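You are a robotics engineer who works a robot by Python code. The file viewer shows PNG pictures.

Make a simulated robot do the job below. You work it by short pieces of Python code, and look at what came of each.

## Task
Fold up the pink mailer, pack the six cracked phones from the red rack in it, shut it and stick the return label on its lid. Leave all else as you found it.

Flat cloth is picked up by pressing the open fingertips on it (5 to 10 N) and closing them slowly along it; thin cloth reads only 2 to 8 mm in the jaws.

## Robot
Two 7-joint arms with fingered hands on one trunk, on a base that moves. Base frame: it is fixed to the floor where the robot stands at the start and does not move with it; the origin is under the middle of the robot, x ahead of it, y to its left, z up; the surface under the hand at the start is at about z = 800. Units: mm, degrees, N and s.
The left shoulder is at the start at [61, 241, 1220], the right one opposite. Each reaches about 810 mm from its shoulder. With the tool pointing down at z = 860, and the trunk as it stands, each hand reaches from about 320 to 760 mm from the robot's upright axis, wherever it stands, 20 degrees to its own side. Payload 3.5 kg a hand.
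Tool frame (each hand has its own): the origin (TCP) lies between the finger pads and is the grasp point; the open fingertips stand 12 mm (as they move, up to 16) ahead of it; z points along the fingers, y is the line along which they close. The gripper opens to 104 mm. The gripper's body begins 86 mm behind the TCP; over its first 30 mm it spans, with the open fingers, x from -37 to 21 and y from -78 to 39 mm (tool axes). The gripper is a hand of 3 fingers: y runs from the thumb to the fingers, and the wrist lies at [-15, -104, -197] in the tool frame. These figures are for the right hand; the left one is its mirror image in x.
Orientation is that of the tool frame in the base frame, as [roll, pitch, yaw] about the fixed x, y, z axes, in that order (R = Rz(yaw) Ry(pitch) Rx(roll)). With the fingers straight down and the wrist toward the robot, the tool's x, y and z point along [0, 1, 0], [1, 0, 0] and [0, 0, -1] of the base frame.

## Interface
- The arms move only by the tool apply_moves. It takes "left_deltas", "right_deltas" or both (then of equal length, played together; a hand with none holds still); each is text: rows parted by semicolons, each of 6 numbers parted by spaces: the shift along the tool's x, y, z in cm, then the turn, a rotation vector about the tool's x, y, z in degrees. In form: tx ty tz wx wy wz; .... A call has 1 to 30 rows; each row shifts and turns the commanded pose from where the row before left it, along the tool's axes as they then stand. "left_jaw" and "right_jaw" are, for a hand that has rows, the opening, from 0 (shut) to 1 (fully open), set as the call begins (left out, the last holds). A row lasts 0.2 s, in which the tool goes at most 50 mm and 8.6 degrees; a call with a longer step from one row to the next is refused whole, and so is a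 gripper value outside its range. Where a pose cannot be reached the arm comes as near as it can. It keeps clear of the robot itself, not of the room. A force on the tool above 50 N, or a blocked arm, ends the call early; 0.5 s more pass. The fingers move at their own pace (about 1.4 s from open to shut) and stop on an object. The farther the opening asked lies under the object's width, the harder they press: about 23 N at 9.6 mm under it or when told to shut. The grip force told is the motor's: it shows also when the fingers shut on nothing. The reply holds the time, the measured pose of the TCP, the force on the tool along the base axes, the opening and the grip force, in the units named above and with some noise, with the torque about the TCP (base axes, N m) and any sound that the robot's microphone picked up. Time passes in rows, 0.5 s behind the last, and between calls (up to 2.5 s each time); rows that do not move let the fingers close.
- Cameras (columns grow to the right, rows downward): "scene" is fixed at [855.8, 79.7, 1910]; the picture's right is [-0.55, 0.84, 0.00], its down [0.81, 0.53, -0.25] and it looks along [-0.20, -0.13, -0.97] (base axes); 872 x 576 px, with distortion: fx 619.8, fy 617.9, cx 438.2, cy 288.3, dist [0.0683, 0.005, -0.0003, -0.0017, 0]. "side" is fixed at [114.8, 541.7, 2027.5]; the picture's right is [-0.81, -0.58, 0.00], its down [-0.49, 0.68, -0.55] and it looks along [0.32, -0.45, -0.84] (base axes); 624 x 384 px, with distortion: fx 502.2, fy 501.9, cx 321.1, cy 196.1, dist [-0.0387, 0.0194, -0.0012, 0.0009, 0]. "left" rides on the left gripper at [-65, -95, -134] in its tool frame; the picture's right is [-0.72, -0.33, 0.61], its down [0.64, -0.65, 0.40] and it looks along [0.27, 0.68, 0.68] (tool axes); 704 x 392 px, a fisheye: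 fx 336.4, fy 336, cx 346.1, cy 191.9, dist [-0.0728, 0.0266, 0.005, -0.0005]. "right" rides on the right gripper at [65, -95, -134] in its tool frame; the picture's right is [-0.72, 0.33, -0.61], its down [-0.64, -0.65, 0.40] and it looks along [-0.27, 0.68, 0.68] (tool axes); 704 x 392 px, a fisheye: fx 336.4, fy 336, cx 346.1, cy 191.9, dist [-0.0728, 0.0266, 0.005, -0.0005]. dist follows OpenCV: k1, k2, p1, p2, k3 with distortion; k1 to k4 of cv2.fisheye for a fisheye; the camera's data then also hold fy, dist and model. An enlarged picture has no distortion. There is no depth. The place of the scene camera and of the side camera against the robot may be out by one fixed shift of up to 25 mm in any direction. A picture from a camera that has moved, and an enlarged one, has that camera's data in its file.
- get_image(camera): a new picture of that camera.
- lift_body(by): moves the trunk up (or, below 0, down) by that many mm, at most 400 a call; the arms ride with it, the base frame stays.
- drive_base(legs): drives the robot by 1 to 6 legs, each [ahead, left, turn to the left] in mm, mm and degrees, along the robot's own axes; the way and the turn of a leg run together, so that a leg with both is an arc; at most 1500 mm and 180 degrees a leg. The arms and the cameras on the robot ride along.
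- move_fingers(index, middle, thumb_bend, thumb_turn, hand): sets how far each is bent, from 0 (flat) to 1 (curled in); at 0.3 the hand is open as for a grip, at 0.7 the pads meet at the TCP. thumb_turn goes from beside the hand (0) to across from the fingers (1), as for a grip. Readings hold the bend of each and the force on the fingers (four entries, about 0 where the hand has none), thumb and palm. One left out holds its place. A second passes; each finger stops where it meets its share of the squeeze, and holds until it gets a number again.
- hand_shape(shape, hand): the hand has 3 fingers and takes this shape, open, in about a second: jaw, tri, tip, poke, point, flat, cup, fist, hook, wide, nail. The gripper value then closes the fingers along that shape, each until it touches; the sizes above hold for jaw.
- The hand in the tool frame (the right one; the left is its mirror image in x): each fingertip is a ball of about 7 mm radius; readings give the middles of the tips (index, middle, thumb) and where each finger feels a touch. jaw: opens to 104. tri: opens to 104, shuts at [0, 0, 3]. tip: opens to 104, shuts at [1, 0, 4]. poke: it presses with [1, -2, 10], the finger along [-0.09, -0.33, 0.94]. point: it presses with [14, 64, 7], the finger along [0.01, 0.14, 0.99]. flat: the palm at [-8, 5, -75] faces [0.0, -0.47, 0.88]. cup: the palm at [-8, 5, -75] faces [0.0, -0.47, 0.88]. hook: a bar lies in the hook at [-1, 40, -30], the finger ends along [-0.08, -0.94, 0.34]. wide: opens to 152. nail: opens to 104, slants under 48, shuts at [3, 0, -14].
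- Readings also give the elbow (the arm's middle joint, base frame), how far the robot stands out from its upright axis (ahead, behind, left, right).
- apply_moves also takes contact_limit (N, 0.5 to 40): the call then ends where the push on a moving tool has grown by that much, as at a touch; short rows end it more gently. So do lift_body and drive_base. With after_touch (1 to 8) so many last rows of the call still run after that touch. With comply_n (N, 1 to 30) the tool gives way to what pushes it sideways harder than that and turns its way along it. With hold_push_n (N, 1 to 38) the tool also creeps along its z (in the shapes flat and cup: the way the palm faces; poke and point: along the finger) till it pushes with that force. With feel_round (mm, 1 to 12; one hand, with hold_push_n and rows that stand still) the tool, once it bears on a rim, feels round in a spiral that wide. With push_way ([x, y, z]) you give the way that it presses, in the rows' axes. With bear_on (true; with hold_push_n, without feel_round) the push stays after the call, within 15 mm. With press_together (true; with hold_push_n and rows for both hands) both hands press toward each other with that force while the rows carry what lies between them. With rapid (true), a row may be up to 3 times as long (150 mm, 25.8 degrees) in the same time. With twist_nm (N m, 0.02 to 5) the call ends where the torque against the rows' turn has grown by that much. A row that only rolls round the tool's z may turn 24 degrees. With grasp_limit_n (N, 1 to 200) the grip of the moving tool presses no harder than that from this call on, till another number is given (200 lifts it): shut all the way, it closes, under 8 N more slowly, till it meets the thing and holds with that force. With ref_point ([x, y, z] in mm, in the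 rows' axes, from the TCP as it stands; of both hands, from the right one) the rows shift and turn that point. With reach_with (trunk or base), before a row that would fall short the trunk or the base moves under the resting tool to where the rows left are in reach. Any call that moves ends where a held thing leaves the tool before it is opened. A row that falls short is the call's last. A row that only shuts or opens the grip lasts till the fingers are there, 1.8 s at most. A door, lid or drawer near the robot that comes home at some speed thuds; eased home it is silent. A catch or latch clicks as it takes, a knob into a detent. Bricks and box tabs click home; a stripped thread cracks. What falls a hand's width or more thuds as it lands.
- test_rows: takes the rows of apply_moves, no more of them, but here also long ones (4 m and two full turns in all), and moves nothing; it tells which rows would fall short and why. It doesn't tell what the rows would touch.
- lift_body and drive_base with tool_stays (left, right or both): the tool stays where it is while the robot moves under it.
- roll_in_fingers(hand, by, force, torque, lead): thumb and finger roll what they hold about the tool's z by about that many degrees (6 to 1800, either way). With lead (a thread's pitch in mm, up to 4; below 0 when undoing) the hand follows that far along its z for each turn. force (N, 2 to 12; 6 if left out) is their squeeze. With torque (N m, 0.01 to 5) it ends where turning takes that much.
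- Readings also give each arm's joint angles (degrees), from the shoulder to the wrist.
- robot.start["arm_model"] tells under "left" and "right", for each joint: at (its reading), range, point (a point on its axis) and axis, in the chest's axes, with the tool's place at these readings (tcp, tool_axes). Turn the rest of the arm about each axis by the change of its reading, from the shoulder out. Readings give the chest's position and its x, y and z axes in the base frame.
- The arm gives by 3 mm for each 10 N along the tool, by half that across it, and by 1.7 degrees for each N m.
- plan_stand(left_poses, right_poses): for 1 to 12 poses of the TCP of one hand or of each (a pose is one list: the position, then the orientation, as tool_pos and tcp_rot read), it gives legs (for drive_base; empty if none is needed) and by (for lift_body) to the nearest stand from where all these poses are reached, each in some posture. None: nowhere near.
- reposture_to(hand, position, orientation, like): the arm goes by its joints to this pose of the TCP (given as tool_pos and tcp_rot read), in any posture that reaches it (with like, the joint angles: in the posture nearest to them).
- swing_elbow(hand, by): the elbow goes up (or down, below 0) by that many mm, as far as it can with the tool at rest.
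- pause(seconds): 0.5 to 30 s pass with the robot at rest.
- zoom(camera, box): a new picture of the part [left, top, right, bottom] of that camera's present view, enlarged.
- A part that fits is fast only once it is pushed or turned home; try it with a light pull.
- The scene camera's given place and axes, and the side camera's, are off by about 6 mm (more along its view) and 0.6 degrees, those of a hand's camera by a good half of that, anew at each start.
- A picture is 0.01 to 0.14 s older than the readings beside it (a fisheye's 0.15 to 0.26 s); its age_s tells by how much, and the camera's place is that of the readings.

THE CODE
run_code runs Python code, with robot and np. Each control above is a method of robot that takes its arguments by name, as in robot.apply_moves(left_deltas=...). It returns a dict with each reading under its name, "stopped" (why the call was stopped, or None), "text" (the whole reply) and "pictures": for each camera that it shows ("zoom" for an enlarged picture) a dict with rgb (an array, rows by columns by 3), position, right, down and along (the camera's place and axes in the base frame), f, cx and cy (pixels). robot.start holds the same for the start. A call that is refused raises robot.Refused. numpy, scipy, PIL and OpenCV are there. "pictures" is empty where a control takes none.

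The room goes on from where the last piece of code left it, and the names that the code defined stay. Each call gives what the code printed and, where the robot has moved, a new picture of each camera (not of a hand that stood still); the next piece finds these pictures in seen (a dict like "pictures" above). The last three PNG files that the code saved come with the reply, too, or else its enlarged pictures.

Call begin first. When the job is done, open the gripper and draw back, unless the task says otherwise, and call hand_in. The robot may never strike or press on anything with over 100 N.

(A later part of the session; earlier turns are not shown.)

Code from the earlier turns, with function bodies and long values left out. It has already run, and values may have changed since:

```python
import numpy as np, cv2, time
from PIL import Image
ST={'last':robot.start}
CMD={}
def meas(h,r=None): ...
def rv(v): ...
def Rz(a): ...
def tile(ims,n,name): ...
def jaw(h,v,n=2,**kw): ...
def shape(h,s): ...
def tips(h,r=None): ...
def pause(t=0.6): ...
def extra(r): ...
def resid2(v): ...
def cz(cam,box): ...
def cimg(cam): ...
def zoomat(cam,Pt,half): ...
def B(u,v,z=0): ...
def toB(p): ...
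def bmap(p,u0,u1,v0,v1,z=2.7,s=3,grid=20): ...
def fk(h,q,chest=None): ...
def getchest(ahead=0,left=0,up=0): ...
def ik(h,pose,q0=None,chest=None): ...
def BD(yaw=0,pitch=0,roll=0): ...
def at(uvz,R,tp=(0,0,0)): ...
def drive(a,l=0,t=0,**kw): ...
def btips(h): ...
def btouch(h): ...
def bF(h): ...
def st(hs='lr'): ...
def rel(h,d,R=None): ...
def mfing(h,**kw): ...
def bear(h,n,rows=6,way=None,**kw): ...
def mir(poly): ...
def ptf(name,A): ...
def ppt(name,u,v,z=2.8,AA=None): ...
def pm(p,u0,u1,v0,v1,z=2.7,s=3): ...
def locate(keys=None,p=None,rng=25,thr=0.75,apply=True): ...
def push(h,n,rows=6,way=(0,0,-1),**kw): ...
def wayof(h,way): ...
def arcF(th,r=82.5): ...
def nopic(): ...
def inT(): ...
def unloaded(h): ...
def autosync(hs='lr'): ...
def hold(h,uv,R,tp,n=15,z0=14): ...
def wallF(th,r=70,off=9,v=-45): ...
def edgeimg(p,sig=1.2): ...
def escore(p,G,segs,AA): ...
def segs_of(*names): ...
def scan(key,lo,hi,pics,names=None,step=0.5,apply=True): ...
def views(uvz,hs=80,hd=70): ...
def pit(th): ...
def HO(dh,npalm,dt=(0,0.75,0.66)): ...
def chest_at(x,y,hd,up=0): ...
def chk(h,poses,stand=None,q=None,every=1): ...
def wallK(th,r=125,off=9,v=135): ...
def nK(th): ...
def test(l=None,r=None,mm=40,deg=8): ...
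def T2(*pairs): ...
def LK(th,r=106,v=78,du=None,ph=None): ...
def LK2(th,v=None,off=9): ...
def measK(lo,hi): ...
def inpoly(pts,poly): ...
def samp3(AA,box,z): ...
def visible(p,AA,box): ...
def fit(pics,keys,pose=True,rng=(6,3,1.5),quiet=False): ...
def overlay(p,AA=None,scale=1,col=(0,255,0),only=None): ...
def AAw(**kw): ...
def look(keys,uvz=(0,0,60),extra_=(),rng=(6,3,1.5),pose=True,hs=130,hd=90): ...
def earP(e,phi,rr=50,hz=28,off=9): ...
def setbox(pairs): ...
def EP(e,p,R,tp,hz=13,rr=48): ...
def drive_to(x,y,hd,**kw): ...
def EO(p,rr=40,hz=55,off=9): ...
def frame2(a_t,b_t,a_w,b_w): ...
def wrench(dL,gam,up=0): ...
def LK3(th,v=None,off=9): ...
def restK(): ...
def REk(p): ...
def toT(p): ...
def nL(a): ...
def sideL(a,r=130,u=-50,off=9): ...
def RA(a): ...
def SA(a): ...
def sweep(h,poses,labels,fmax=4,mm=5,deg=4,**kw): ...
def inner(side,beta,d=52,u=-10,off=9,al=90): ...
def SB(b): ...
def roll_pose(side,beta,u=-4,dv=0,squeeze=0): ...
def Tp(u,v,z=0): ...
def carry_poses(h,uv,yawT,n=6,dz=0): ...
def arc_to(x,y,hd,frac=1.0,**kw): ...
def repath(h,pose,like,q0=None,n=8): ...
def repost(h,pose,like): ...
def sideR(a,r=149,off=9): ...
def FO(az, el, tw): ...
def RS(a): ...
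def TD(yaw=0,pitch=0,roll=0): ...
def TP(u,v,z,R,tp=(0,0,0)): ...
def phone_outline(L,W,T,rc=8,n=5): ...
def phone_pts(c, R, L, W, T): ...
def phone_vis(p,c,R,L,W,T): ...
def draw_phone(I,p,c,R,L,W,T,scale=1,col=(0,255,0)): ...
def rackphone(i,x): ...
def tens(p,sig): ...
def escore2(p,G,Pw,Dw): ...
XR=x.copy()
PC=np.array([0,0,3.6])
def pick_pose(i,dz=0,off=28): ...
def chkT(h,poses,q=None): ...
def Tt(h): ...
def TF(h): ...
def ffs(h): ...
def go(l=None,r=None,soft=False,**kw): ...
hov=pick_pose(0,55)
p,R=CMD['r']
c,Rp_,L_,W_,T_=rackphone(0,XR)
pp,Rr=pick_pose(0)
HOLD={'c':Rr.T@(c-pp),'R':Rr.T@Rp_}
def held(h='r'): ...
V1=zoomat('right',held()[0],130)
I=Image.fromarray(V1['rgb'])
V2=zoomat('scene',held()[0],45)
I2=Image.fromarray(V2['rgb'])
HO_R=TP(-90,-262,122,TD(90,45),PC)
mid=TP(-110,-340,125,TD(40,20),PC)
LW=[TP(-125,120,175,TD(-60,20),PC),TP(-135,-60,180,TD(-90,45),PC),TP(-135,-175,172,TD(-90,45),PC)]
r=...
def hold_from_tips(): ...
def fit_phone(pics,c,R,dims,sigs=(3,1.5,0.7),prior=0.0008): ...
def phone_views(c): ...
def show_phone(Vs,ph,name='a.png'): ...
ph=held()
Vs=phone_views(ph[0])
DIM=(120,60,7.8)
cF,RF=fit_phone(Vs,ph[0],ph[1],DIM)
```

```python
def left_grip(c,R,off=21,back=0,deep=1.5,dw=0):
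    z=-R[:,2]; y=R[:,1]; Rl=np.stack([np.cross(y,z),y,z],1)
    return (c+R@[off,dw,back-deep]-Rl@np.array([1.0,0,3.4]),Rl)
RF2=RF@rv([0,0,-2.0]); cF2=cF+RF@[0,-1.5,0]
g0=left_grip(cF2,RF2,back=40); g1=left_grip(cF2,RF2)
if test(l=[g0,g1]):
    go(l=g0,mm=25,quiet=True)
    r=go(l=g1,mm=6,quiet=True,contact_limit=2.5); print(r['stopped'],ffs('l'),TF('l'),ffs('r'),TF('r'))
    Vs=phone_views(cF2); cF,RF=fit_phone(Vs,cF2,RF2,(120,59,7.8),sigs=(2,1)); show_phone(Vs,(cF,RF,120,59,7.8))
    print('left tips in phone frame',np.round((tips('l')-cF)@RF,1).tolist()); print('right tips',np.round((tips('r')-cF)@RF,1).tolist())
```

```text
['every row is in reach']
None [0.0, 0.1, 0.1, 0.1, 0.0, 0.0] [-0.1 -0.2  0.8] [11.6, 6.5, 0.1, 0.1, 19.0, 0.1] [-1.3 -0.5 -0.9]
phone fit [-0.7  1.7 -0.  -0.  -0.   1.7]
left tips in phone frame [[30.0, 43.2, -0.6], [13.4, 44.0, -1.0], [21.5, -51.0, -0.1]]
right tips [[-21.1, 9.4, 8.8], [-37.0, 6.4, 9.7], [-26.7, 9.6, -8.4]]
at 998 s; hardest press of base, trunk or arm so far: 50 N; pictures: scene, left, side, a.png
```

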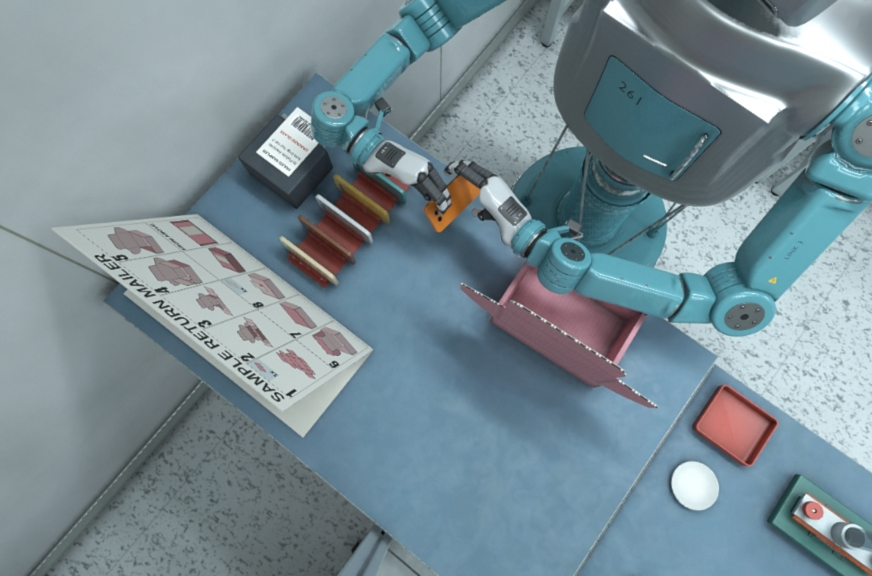

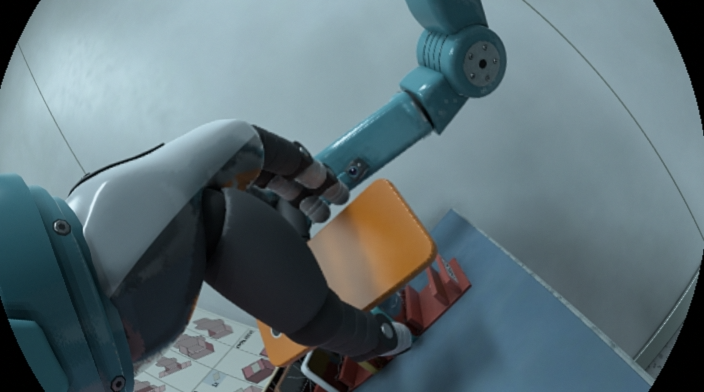

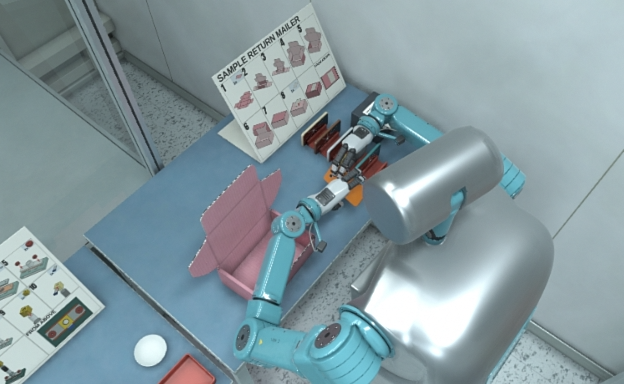

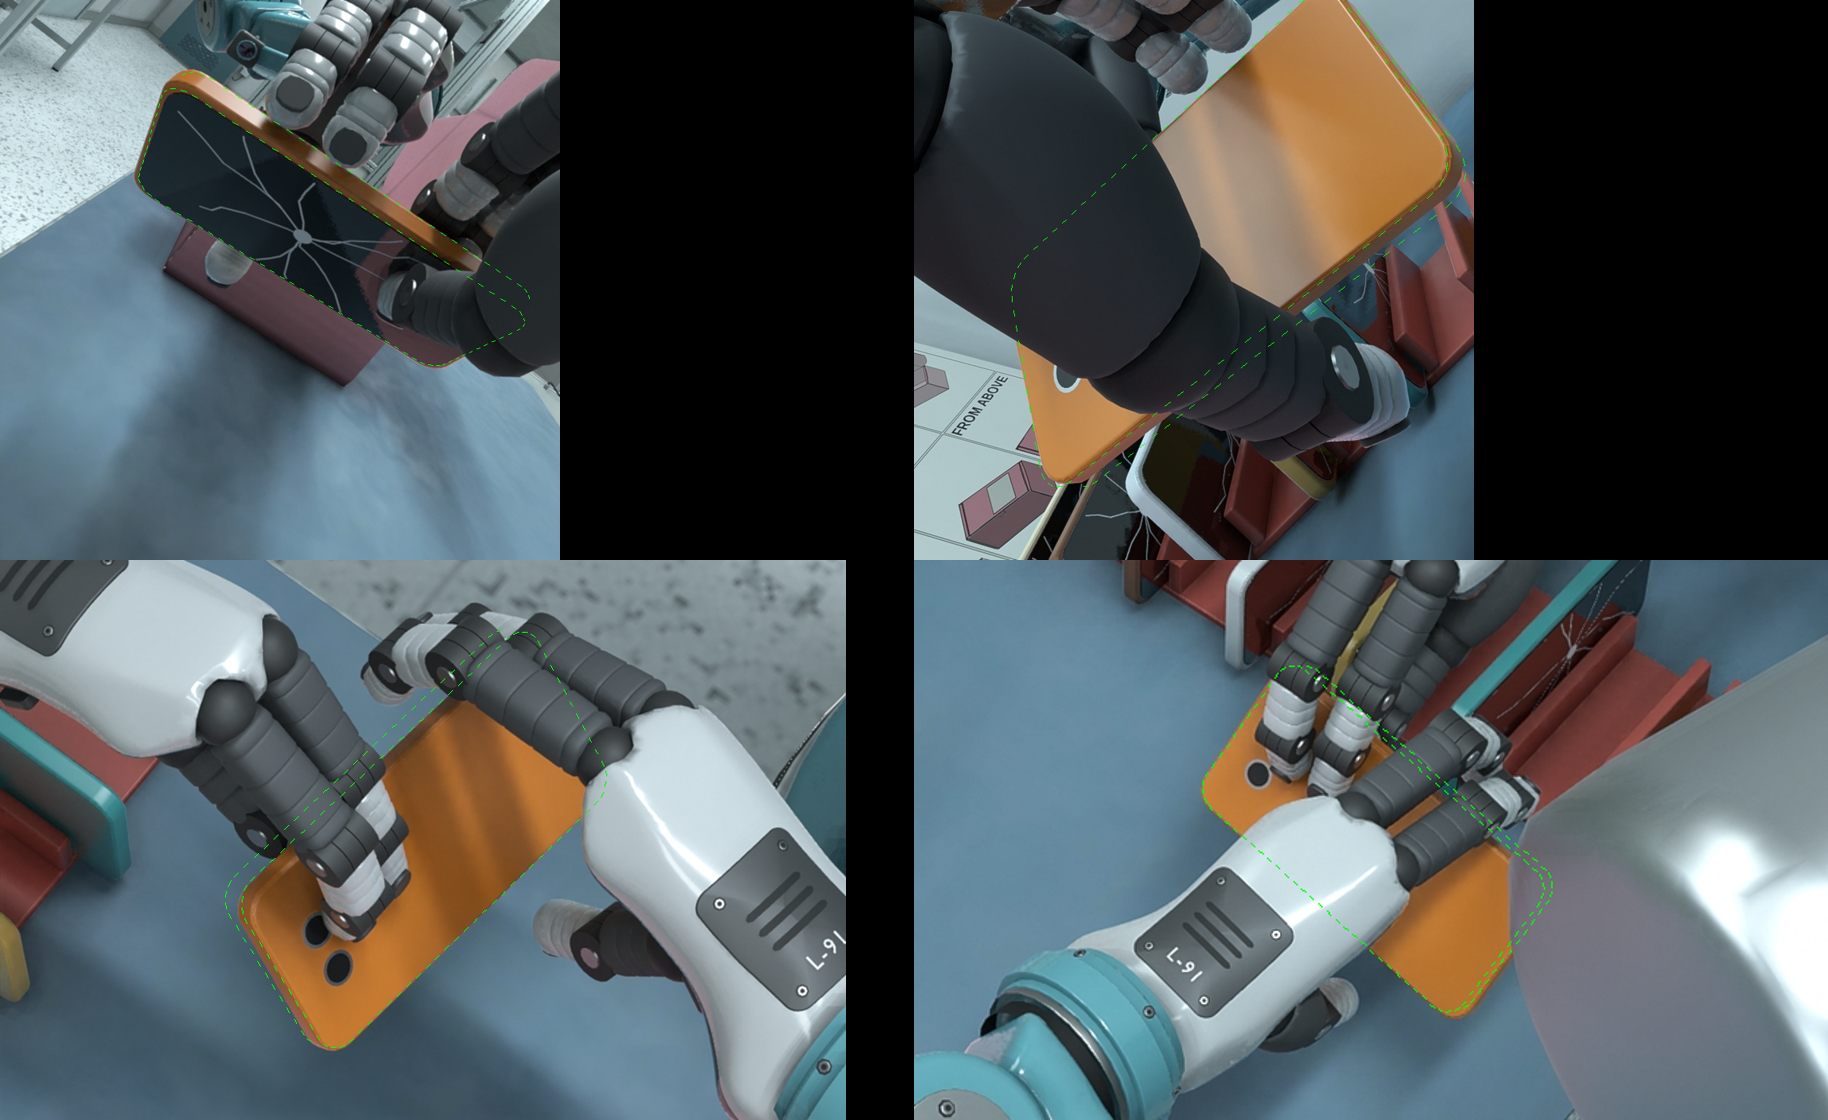

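```python
DIM=(120,58.5,7.8)
r=go(l=left_grip(cF,RF,off=13,deep=2.0,dw=-1),mm=5,quiet=True,contact_limit=2.5); print(r['stopped'])
r=jaw('l',0.6,n=2); r=jaw('l',0.47,n=3); pause(0.5)
print(ffs('l'),ST['last']['left_gripper_width'],TF('l'),ffs('r'),TF('r'))
print(ST['last']['left_fingertips'],ST['last']['left_touch'])
Vs=phone_views(cF); cF,RF=fit_phone(Vs,cF,RF,DIM,sigs=(2,1)); show_phone(Vs,(cF,RF,*DIM))
print('left tips in phone frame',np.round((tips('l')-cF)@RF,1).tolist())
```

```text
None
[5.7, 3.5, 0.1, 0.0, 8.7, 0.1] 52.6 [-0.3 -0.5  0.3] [11.5, 6.5, 0.0, 0.1, 18.7, 0.1] [ 0.5  0.7 -1.5]
[[-6.0, 32.2, 4.6], [11.2, 34.0, 3.8], [-0.4, -35.3, 3.0]] [[-5.3, 28.9, 4.0], [11.4, 29.4, 3.7], [0.3, -29.4, 3.2]]
phone fit [-0.7 -1.3  0.3  0.9  0.  -1.3]
left tips in phone frame [[19.3, 32.5, -2.8], [2.1, 33.9, -2.0], [15.2, -35.1, -0.2]]
at 1003 s; hardest press of base, trunk or arm so far: 50 N; pictures: scene, left, side, a.png
```

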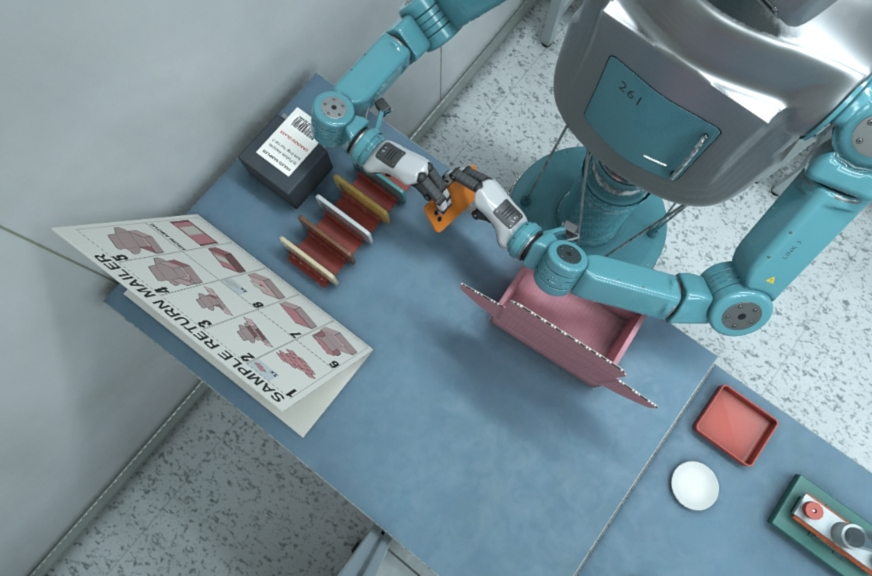

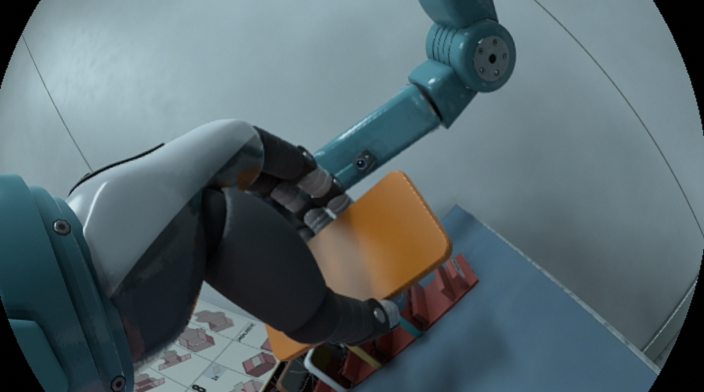

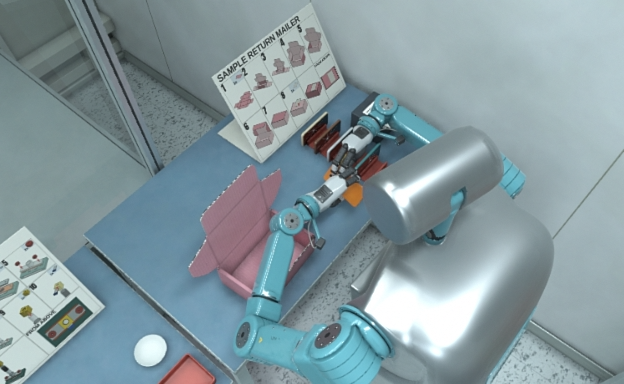

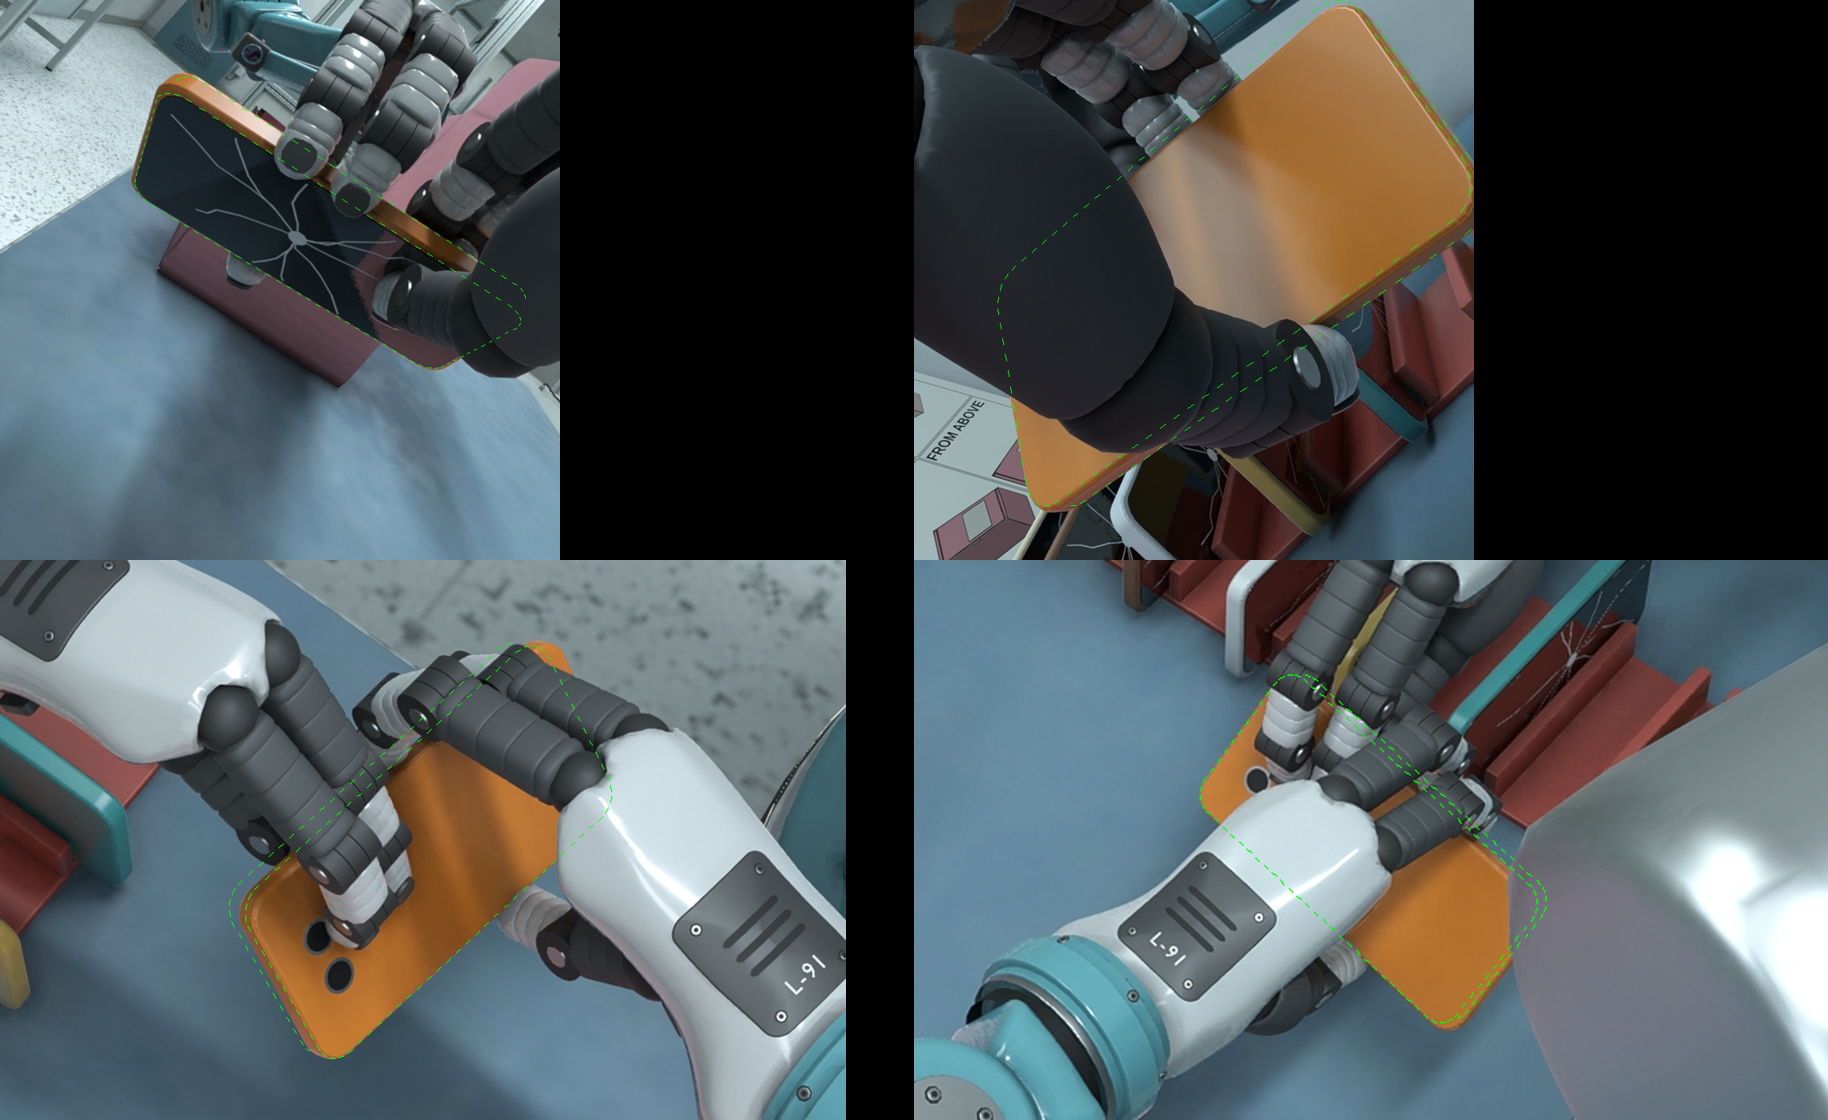

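```python
r=jaw('l',0.43,n=2); print(ffs('l'),ST['last']['left_gripper_width'],ST['last']['left_touch'])
r=jaw('r',0.2,n=3); print(ffs('l'),ffs('r'),ST['last']['left_touch'],TF('l'))
p,R=CMD['r']; r=go(r=(p+R@[-6,0,-55],R),mm=10,quiet=True); print(r['stopped'],ffs('l'),TF('l'))
Vs=phone_views(cF); cF,RF=fit_phone(Vs,cF,RF,DIM,sigs=(2,1)); show_phone(Vs,(cF,RF,*DIM))
print('left tips in phone frame',np.round((tips('l')-cF)@RF,1).tolist())
p,R=meas('l'); HL={'c':R.T@(cF-p),'R':R.T@RF}; print(np.round(HL['c'],1),np.round(HL['R'],3))
```

```text
[11.0, 6.3, 0.0, 0.1, 16.8, 0.0] 50.6 [[-5.9, 29.2, 4.4], [11.1, 29.2, 3.3], [0.1, -29.5, 2.7]]
[9.5, 4.9, 0.0, 0.0, 15.2, 0.1] [0.0, 0.0, 0.0, 0.0, 0.0, 0.1] [[-4.4, 29.3, 4.2], [11.3, 29.5, 4.0], [0.1, -29.4, 3.5]] [-0.3  0.   0. ]
None [9.5, 4.8, 0.0, 0.1, 15.3, 0.0] [ 0.3  1.2 -0.2]
phone fit [ 0.3 -1.7  1.3  0.9 -1.3  0.9]
left tips in phone frame [[18.8, 35.1, -4.9], [2.2, 35.1, -4.2], [14.0, -32.7, -1.7]]
[13.7 -1.2  0.8] [[-1. -0.  0.]
 [-0.  1. -0.]
 [-0. -0. -1.]]
at 1007 s; hardest press of base, trunk or arm so far: 50 N; pictures: scene, right, side, a.png
```

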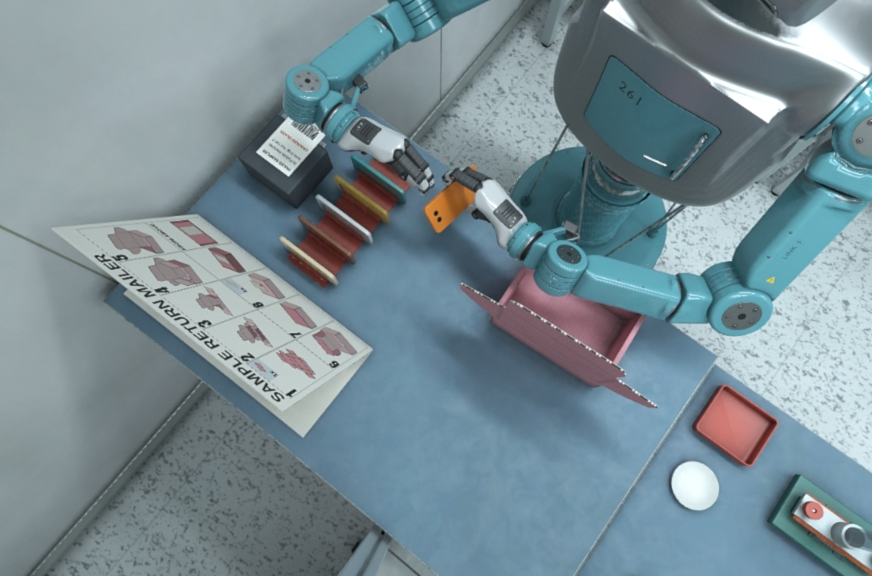

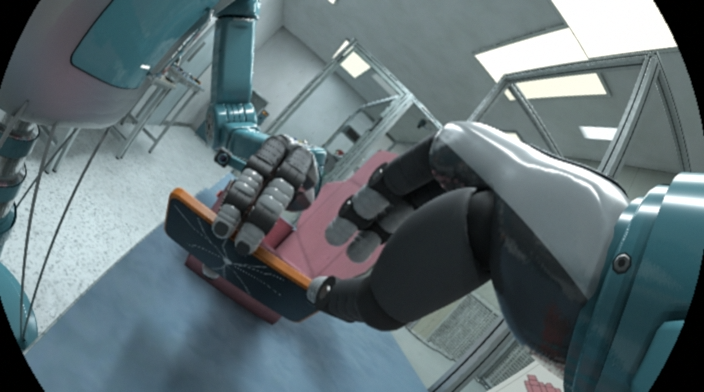

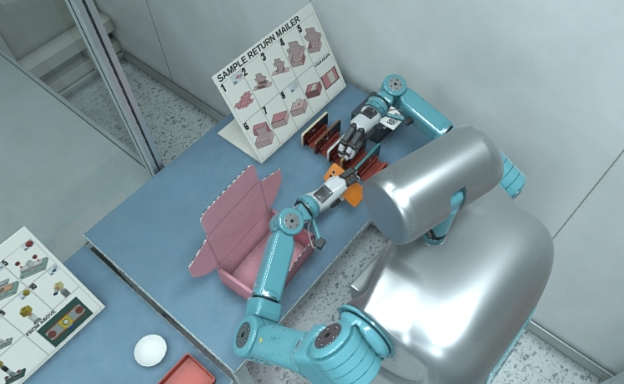

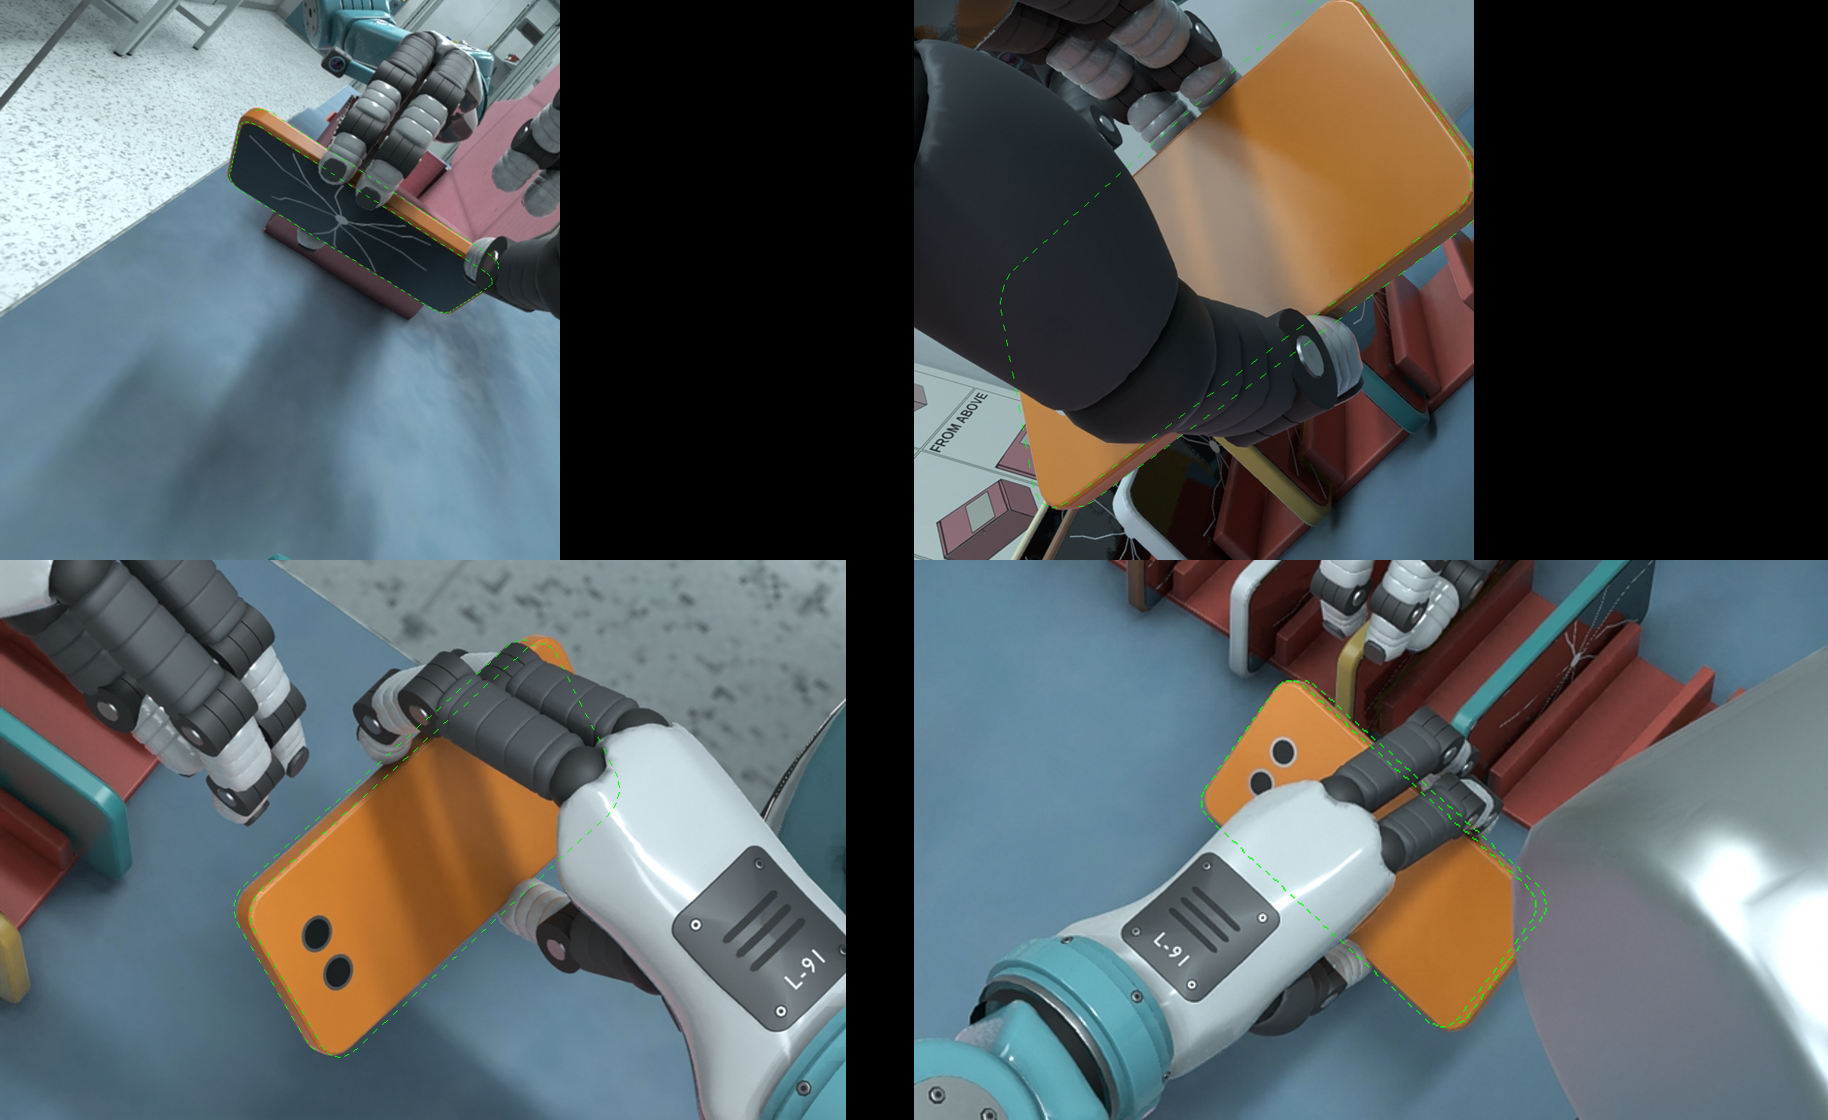

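```python
def place_pose(z,R=None,u=1.0,v=0.0):
    R=BD(0) if R is None else R
    return (B(u,v,z)-R@np.array([HL['c'][0],0,HL['c'][2]]),R)
way=[TP(-125,-175,145,TD(-60,28),PC),place_pose(122,BD(-20,10),u=-18,v=-45),place_pose(108,BD(0,3),u=-3),place_pose(75)]
if test(l=way+[place_pose(8)]):
    r=go(l=way[:3],mm=14,deg=5,quiet=True); print(r['stopped'],ffs('l'),bF('l'),r['left_joint angles'])
    Vv=[zoomat('scene',B(0,0,50),120),zoomat('side',B(0,0,60),85),cimg('left')]; fit(Vv,[],rng=(3,1.5))
    r=go(l=[place_pose(75),place_pose(24)],mm=9,quiet=True,contact_limit=3); print(r['stopped'],ffs('l'),bF('l'),btips('l').tolist())
    if not r['stopped']:
        r=go(l=place_pose(7.5),mm=2,quiet=True,contact_limit=2); print(r['stopped'],ffs('l'),bF('l'),btips('l').tolist(),btouch('l'))
    p,R=meas('l'); ph=(p+R@HL['c'],R@HL['R'],*DIM); print(np.round(toB(ph[0]),1))
    show_phone([zoomat('left',ph[0],130),zoomat('scene',ph[0],70),zoomat('side',ph[0],50)],ph)
```

```text
['every row is in reach']
None [9.6, 4.5, 0.1, 0.1, 14.3, 0.1] [ 0.1 -0.4 -0.9] [28.7, 4.3, -38.4, 131.4, -13.3, -115.2, 37.4]
fit {} moved [ 0.4 -0. ] 0.0
None [9.7, 5.2, 0.0, 0.0, 15.0, 0.0] [-0.2  0.5 -2.6] [[35.1, -17.6, 21.8], [35.1, -0.2, 21.3], [-33.3, -11.9, 22.8]]
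STOPPED stopped in row 7 (left hand): the force on the tool changed by as much as was asked; the commanded pose now lies on the row's line, as far along as the tool got
stopped in row 7 (left hand): the force on the tool changed by as much as was asked; the commanded pose now lies on the row's line, as far along as the tool got [9.7, 5.9, 0.1, 0.0, 14.7, 0.0] [ 0.3 -0.8 -0.3] [[35.2, -17.9, 11.8], [35.2, -0.5, 11.3], [-33.2, -12.2, 12.8]] [array([ 29.2, -18. ,  11.2]), array([30.1, -1.5, 10.7]), array([-28. , -11.9,  12.6])]
[ 0.2  1.8 14.9]
at 1018 s; hardest press of base, trunk or arm so far: 50 N; pictures: scene, left, side, a.png
```

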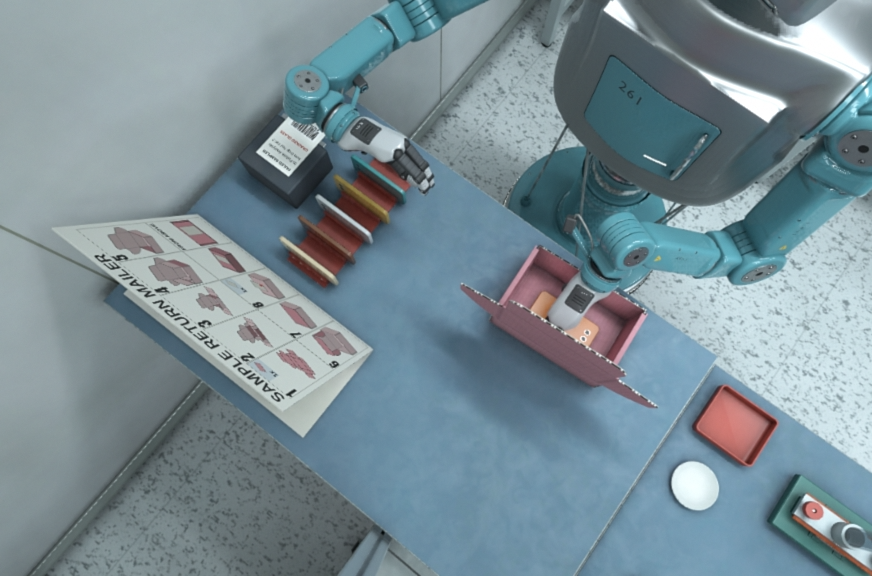

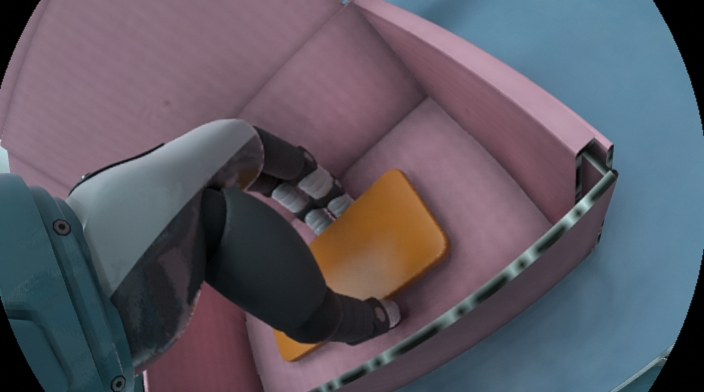

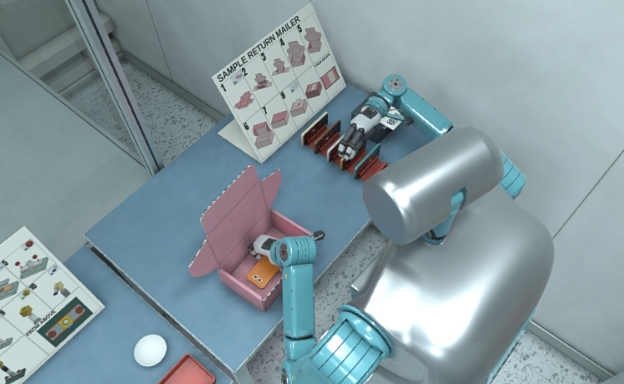

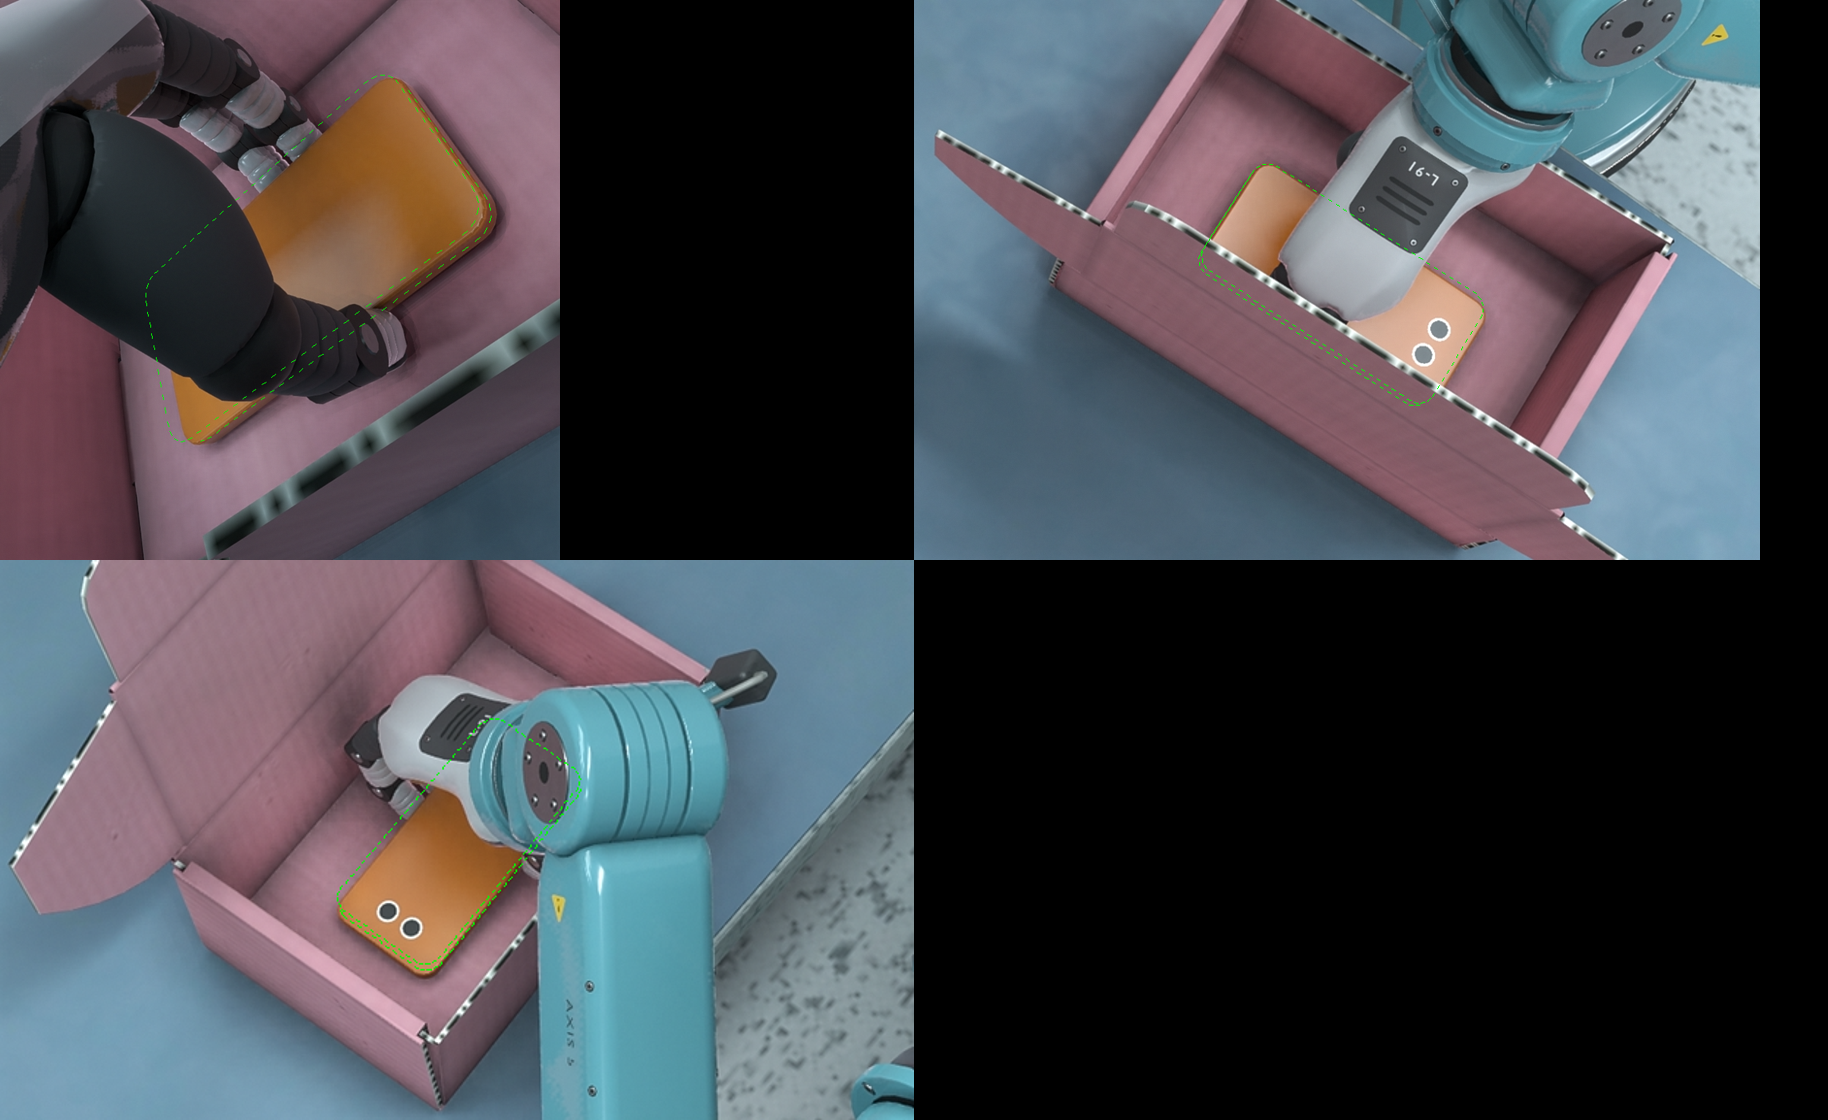

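```python
go(l=rel('l',(0,0,-1.0)),quiet=True); print(bF('l'),ffs('l'))
r=jaw('l',0.53,n=2); print(ffs('l'),extra(r),ST['last']['left_gripper_width'])
r=jaw('l',0.62,n=2); print(ffs('l'),extra(r),ST['last']['left_gripper_width'])
r=go(l=rel('l',(0,0,40)),mm=8,quiet=True); print(ffs('l'),bF('l'))
r=go(l=[place_pose(108,BD(0,3),u=-5),place_pose(135,BD(-30,15),u=-30,v=-20)],mm=18,quiet=True)
c0=B(1,1,2.8+3.9); R0=BD(0)@HL['R']
Vs=[zoomat('left',c0,130),zoomat('scene',c0,70),zoomat('side',c0,50)]
cS,RS_=fit_phone(Vs,c0,R0,DIM,sigs=(3,1.5,1)); print(np.round(toB(cS),1)); show_phone(Vs,(cS,RS_,*DIM))
```

```text
[-0.1 -0.2  1.1] [9.3, 8.1, 0.0, 0.0, 15.1, 0.1]
[1.1, 1.9, 0.0, 0.0, 0.9, 0.0] ['hardest press of base, trunk or arm so far: 50 N', 'stops so far: 3'] 56.2
[0.0, 1.9, 0.0, 0.1, 0.1, 0.0] ['hardest press of base, trunk or arm so far: 50 N', 'stops so far: 3'] 67.0
[0.0, 0.1, 0.0, 0.0, 0.0, 0.0] [ 0.2 -0.   1. ]
phone fit [-1.  -2.  -2.3 -3.9 -0.2  0.2]
[-0.9  2.   4.3]
at 1024 s; hardest press of base, trunk or arm so far: 50 N; pictures: scene, left, side, a.png
```

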